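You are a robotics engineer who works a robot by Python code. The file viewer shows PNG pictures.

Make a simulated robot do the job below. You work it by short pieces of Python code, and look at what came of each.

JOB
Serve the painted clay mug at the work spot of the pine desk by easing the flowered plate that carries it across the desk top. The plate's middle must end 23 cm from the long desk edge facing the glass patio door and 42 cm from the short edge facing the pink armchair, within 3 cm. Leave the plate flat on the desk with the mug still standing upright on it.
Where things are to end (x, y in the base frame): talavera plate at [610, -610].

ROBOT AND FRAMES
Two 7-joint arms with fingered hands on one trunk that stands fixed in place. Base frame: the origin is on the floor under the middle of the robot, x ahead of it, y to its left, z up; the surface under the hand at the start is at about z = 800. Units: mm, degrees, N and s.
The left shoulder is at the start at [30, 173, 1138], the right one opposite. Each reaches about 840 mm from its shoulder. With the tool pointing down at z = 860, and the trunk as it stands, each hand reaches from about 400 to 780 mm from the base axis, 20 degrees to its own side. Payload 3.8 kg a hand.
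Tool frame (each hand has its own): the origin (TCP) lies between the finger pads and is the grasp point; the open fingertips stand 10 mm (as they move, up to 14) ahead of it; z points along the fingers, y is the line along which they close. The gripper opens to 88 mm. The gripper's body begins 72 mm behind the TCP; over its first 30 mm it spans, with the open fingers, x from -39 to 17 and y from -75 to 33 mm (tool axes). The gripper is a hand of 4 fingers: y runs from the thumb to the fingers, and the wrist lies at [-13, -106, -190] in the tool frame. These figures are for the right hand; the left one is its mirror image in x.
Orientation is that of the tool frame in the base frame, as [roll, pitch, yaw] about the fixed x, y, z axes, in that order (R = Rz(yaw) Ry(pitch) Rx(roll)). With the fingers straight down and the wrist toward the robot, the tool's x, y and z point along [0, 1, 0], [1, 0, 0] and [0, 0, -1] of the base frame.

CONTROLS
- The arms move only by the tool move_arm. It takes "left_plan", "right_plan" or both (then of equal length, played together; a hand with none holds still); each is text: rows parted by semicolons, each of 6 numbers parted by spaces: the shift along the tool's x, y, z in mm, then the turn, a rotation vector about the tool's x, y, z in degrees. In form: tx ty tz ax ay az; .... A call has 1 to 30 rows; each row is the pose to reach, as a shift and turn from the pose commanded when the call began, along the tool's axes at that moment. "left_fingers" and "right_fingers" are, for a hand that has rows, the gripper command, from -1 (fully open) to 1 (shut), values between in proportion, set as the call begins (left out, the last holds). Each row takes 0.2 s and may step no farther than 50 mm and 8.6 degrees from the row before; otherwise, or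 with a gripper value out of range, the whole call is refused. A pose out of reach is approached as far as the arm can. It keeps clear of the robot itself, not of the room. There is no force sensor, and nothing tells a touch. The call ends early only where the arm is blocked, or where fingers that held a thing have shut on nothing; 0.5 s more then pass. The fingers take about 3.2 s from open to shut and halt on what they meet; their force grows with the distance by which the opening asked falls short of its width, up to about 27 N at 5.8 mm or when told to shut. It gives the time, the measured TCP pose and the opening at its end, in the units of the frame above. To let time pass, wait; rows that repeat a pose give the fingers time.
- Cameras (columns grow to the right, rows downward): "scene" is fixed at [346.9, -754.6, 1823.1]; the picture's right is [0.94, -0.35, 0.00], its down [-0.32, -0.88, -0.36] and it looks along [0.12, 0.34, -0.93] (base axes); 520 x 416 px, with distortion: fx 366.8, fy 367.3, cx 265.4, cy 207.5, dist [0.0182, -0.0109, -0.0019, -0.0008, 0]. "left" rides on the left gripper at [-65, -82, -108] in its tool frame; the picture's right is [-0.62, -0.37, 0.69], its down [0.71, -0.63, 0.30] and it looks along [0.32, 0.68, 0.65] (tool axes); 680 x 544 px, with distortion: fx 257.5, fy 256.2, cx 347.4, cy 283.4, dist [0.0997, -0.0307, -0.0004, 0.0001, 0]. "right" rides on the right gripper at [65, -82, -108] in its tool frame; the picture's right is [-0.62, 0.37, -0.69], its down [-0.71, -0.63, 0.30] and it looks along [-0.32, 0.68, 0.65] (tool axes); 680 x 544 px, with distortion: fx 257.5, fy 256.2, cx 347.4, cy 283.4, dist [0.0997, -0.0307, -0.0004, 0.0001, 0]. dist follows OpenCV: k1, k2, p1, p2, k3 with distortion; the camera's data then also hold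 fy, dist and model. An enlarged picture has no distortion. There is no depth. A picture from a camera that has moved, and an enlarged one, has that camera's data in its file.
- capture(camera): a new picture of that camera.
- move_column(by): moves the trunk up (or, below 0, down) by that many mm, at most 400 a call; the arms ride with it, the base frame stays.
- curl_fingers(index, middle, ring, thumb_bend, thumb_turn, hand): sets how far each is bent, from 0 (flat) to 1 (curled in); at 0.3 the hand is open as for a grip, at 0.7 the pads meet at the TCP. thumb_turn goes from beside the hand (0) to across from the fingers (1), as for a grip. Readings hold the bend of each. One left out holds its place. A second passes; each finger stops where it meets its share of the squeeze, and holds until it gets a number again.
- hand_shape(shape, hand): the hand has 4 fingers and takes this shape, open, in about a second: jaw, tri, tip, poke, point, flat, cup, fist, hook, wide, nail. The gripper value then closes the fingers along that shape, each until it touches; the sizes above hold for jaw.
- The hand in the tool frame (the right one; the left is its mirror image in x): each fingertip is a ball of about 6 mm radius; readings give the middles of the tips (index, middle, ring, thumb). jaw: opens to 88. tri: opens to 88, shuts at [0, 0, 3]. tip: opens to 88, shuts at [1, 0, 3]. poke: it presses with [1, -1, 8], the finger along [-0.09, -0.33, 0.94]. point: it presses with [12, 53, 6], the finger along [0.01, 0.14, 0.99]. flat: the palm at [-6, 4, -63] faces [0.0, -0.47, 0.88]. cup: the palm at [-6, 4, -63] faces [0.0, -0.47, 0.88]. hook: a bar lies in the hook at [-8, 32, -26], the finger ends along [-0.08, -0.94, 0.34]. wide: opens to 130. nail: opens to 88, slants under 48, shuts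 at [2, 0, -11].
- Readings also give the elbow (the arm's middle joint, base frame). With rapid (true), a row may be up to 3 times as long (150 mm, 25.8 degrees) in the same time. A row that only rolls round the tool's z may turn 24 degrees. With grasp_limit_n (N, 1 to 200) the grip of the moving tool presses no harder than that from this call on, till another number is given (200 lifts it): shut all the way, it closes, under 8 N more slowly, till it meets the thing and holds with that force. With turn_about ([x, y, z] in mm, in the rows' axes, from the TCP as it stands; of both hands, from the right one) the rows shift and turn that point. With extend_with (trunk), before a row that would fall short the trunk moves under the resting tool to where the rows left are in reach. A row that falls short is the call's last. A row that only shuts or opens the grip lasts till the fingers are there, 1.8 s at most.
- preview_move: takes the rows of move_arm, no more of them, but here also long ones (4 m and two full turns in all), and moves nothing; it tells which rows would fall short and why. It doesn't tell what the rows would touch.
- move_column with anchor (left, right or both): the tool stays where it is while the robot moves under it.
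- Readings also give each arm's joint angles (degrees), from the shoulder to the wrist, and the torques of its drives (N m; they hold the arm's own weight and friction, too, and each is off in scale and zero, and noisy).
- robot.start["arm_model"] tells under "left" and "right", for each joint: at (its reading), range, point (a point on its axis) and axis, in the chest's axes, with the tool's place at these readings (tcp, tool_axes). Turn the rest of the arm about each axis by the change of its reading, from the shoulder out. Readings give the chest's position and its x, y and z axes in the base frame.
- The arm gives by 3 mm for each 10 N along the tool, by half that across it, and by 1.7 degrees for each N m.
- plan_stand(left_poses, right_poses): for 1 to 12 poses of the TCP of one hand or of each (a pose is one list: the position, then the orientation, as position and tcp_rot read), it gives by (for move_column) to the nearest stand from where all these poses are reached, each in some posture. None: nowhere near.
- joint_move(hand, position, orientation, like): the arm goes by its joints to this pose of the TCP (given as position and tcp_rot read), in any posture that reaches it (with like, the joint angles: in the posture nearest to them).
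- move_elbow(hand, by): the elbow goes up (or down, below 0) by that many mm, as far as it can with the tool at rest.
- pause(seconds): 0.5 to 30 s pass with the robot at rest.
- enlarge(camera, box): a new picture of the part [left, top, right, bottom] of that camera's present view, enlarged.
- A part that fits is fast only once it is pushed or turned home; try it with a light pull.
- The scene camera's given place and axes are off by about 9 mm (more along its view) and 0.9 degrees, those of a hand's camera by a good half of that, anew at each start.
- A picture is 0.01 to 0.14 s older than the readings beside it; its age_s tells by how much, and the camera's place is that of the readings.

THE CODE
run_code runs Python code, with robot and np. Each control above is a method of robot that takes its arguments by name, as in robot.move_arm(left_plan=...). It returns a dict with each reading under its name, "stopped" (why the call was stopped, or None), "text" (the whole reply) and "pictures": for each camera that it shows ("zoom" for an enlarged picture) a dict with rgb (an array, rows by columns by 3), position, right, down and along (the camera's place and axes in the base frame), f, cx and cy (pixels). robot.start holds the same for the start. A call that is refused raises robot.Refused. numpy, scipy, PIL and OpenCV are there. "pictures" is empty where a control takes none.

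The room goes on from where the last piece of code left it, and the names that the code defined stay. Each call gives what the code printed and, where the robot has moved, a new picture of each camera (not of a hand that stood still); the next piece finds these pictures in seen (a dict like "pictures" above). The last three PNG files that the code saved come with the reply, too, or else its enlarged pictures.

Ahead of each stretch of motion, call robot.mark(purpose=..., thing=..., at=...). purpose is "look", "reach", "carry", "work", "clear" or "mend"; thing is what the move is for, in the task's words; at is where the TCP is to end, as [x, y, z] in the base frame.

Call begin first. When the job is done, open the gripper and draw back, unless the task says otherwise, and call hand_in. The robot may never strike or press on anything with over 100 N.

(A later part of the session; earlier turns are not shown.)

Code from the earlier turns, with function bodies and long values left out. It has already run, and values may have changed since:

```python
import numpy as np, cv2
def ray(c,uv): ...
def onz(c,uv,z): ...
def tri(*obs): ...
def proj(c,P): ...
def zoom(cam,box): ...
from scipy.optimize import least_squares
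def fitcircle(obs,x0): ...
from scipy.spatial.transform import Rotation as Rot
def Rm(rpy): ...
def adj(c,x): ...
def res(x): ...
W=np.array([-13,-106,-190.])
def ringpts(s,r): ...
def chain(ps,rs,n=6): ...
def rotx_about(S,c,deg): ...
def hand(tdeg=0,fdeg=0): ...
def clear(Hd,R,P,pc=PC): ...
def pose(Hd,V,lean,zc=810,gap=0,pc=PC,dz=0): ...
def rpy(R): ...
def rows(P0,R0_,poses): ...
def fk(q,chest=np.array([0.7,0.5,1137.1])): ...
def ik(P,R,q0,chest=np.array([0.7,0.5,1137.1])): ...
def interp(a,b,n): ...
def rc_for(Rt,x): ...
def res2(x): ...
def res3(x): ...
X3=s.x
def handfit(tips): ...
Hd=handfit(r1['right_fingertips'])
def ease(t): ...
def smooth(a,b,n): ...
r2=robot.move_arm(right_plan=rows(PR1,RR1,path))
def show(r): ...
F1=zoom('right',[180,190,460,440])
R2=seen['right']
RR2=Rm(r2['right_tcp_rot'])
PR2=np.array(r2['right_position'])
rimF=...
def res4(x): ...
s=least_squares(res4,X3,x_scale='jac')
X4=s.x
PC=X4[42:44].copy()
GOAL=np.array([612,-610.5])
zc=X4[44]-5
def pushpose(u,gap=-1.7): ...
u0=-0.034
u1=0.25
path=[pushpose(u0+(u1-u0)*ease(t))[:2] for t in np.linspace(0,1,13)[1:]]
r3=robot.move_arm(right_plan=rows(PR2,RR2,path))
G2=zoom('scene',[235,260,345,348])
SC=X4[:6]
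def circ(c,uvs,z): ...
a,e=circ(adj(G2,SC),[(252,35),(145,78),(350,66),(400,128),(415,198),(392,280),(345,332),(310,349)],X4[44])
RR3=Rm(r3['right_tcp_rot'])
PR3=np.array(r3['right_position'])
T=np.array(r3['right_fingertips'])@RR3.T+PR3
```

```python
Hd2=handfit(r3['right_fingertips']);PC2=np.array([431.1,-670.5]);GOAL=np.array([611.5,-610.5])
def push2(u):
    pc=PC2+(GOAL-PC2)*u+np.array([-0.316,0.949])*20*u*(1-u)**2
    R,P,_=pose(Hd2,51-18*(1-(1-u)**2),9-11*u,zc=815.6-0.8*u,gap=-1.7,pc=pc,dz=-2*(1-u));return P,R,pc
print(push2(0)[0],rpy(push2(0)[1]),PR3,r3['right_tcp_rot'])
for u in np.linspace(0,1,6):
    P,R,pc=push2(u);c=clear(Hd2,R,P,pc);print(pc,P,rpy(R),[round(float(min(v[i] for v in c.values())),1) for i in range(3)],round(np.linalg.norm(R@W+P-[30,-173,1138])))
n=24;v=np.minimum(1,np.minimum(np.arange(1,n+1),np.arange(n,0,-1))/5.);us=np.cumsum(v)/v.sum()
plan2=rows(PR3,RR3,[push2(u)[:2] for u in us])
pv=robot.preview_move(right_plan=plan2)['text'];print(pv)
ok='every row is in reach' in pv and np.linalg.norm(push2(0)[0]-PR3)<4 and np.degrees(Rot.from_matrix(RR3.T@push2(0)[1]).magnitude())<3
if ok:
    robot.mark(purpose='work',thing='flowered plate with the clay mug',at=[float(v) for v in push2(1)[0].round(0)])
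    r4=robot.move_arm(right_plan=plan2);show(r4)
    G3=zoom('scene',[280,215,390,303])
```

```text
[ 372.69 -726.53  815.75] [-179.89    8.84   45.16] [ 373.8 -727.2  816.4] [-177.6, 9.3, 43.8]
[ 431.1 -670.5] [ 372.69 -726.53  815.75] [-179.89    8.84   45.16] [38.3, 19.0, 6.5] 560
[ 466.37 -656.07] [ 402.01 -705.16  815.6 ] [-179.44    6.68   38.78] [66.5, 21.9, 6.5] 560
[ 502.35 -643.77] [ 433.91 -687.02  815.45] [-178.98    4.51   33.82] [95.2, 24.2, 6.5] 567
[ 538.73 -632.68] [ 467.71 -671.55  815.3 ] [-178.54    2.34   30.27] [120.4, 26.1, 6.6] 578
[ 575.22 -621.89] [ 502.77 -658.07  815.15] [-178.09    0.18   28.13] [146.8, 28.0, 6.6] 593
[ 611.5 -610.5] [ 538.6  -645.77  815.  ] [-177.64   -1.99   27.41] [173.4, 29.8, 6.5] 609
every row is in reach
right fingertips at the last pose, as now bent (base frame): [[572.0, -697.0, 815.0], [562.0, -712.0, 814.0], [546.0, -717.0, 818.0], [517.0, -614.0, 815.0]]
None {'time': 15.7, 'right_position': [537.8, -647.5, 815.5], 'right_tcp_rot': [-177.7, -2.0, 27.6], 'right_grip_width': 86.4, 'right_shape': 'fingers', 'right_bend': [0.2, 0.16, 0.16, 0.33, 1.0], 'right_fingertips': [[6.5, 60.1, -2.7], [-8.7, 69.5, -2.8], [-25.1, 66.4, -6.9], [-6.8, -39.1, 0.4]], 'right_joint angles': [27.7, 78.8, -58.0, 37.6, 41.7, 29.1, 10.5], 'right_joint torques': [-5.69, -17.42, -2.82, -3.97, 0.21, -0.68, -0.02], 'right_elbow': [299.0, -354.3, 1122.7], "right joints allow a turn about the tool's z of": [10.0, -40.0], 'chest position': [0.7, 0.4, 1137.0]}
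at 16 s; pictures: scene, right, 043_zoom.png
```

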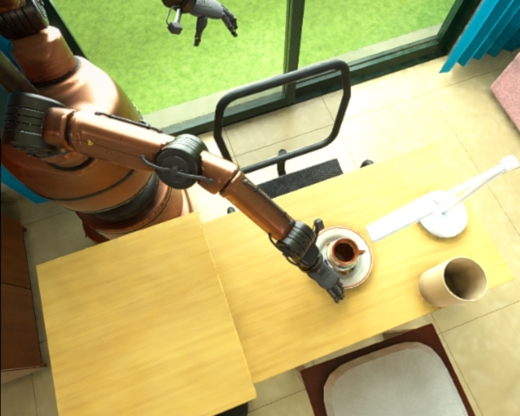

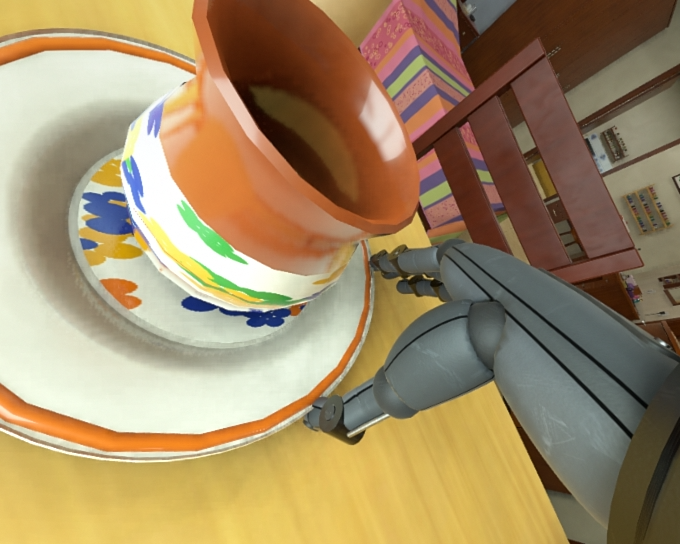

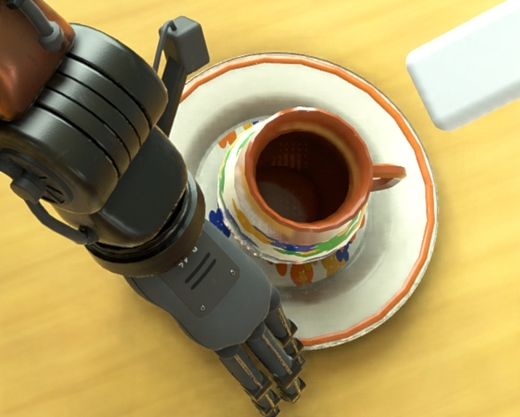

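```python
a,e=circ(adj(G3,SC),[(275,52),(200,72),(360,73),(420,135),(439,210),(415,290),(365,335),(315,350)],X4[44]);print(a,e,'from long edge',X4[25]-a[1],'from short edge',X4[24]-a[0])
RR4=Rm(r4['right_tcp_rot']);PR4=np.array(r4['right_position'])
print(circ(adj(seen['right'],rc_for(RR4,X4[6:12])),[(0,36),(60,28),(140,39),(0,433),(140,463),(250,444),(340,380),(372,300)],X4[44]))
Hd3=handfit(r4['right_fingertips'])
from scipy.interpolate import PchipInterpolator
d=np.array([np.cos(np.radians(33)),np.sin(np.radians(33)),0])
K=np.array([PR4,PR4-d*20+[0,0,1],PR4-d*48+[-3,6,35],PR4+[-90,10,125],PR4+[-120,60,190]])
f=PchipInterpolator([0,.15,.35,.7,1],K)
back=[(f(ease(t)),RR4) for t in np.linspace(0,1,13)[1:]]
for P,R in back:
    c=clear(Hd,R,P,a[:2]);print(P,[round(float(min(v[i] for v in c.values())),1) for i in range(3)],(R@W+P).round(0))
print(robot.preview_move(right_plan=rows(PR4,RR4,back))['text'])
```

```text
[ 606.   -611.32   88.05] 0.7641789121346534 from long edge 230.19652838426327 from short edge 425.64896048379
(array([ 606.29, -610.38,   87.57]), np.float64(0.516149576907182))
[ 535.75 -649.13  815.52] [170.8, 26.5, 6.7] [ 473. -571. 1009.]
[ 529.85 -653.38  815.76] [165.8, 33.1, 6.9] [ 467. -575. 1009.]
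[ 520.27 -658.75  816.63] [158.0, 43.6, 7.8] [ 457. -581. 1010.]
[ 506.84 -664.94  830.69] [155.0, 61.4, 21.8] [ 444. -587. 1024.]
[ 491.03 -667.37  856.01] [158.9, 80.1, 47.2] [ 428. -589. 1050.]
[ 473.82 -659.98  887.15] [159.1, 94.8, 78.3] [ 411. -582. 1081.]
[ 457.07 -646.5   921.24] [159.6, 107.4, 112.4] [ 394. -569. 1115.]
[ 443.23 -632.47  949.96] [152.5, 122.2, 141.1] [ 380. -555. 1143.]
[ 432.33 -616.91  973.02] [151.5, 137.1, 164.2] [ 369. -539. 1167.]
[ 424.36 -602.13  990.48] [153.8, 150.1, 181.6] [ 361. -524. 1184.]
[ 419.48 -591.48 1001.58] [156.5, 159.1, 192.7] [ 356. -514. 1195.]
[ 417.8 -587.5 1005.5] [157.7, 162.5, 196.7] [ 355. -510. 1199.]
every row is in reach
right fingertips at the last pose, as now bent (base frame): [[451.0, -637.0, 1006.0], [442.0, -652.0, 1004.0], [426.0, -657.0, 1008.0], [394.0, -554.0, 1006.0]]
at 16 s; pictures: scene
```

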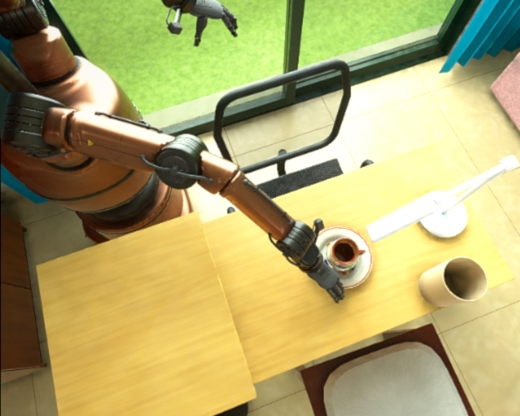

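```python
back=[(f(t),RR4) for t in (0.055,0.14,0.25,0.37,0.5,0.63,0.75,0.86,0.95,1.0)]
robot.mark(purpose='clear',thing='flowered plate',at=[float(v) for v in back[-1][0].round(0)])
r5=robot.move_arm(right_plan=rows(PR4,RR4,back),right_fingers=-1);show(r5)
G4=zoom('scene',[280,215,390,303])
```

```text
None {'time': 18.2, 'right_position': [418.4, -586.8, 1004.9], 'right_tcp_rot': [-177.7, -2.0, 27.6], 'right_grip_width': 80.1, 'right_shape': 'jaw', 'right_bend': [0.31, 0.3, 0.3, 0.36, 0.97], 'right_fingertips': [[5.1, 48.5, 1.4], [-9.0, 50.1, 3.9], [-22.6, 49.8, -0.1], [-0.6, -50.6, 1.1]], 'right_joint angles': [-0.9, 37.0, -63.0, 95.2, 38.1, 17.0, -12.9], 'right_joint torques': [-3.13, -9.14, -3.03, -4.73, 0.01, -0.42, -0.01], 'right_elbow': [238.4, -285.6, 1360.3], "right joints allow a turn about the tool's z of": [100.0, -120.0], 'chest position': [0.7, 0.5, 1136.6]}
at 19 s; pictures: scene, right, 048_zoom.png
```

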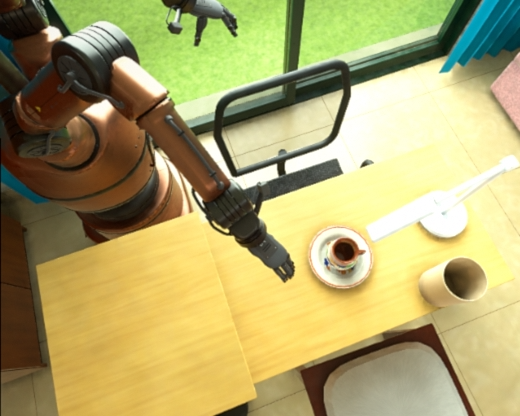

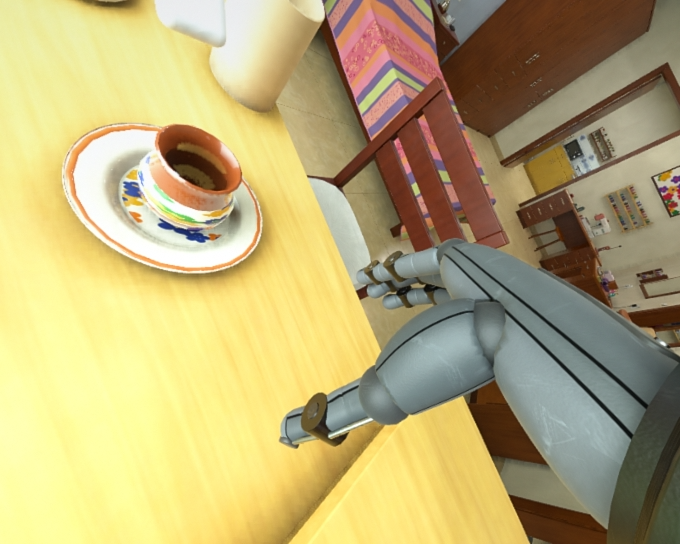

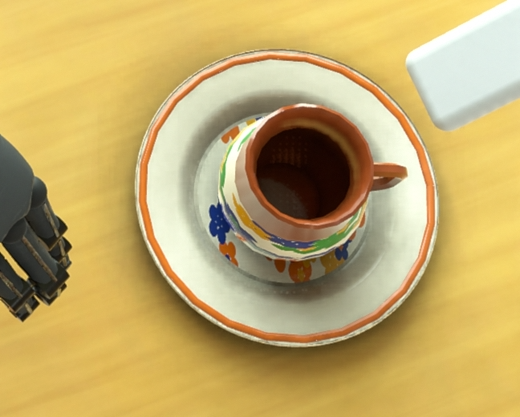

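```python
a,e=circ(adj(G4,SC),[(275,49),(190,77),(135,190),(170,288),(295,348),(400,309),(439,208),(400,105)],X4[44]);print(a,e,X4[25]-a[1],X4[24]-a[0])
print(circ(adj(G4,SC),[(305,104),(243,166),(373,170),(312,231)],X4[48]))
```

```text
[ 606.41 -610.37   88.18] 0.5971190039530114 229.25208526417293 425.23832168557374
(array([ 603.84, -610.62,   35.06]), np.float64(0.02920713211214121))
at 19 s; pictures: none, as the robot has not moved
```

Request:
hand_in()

```text
Handed in.
```

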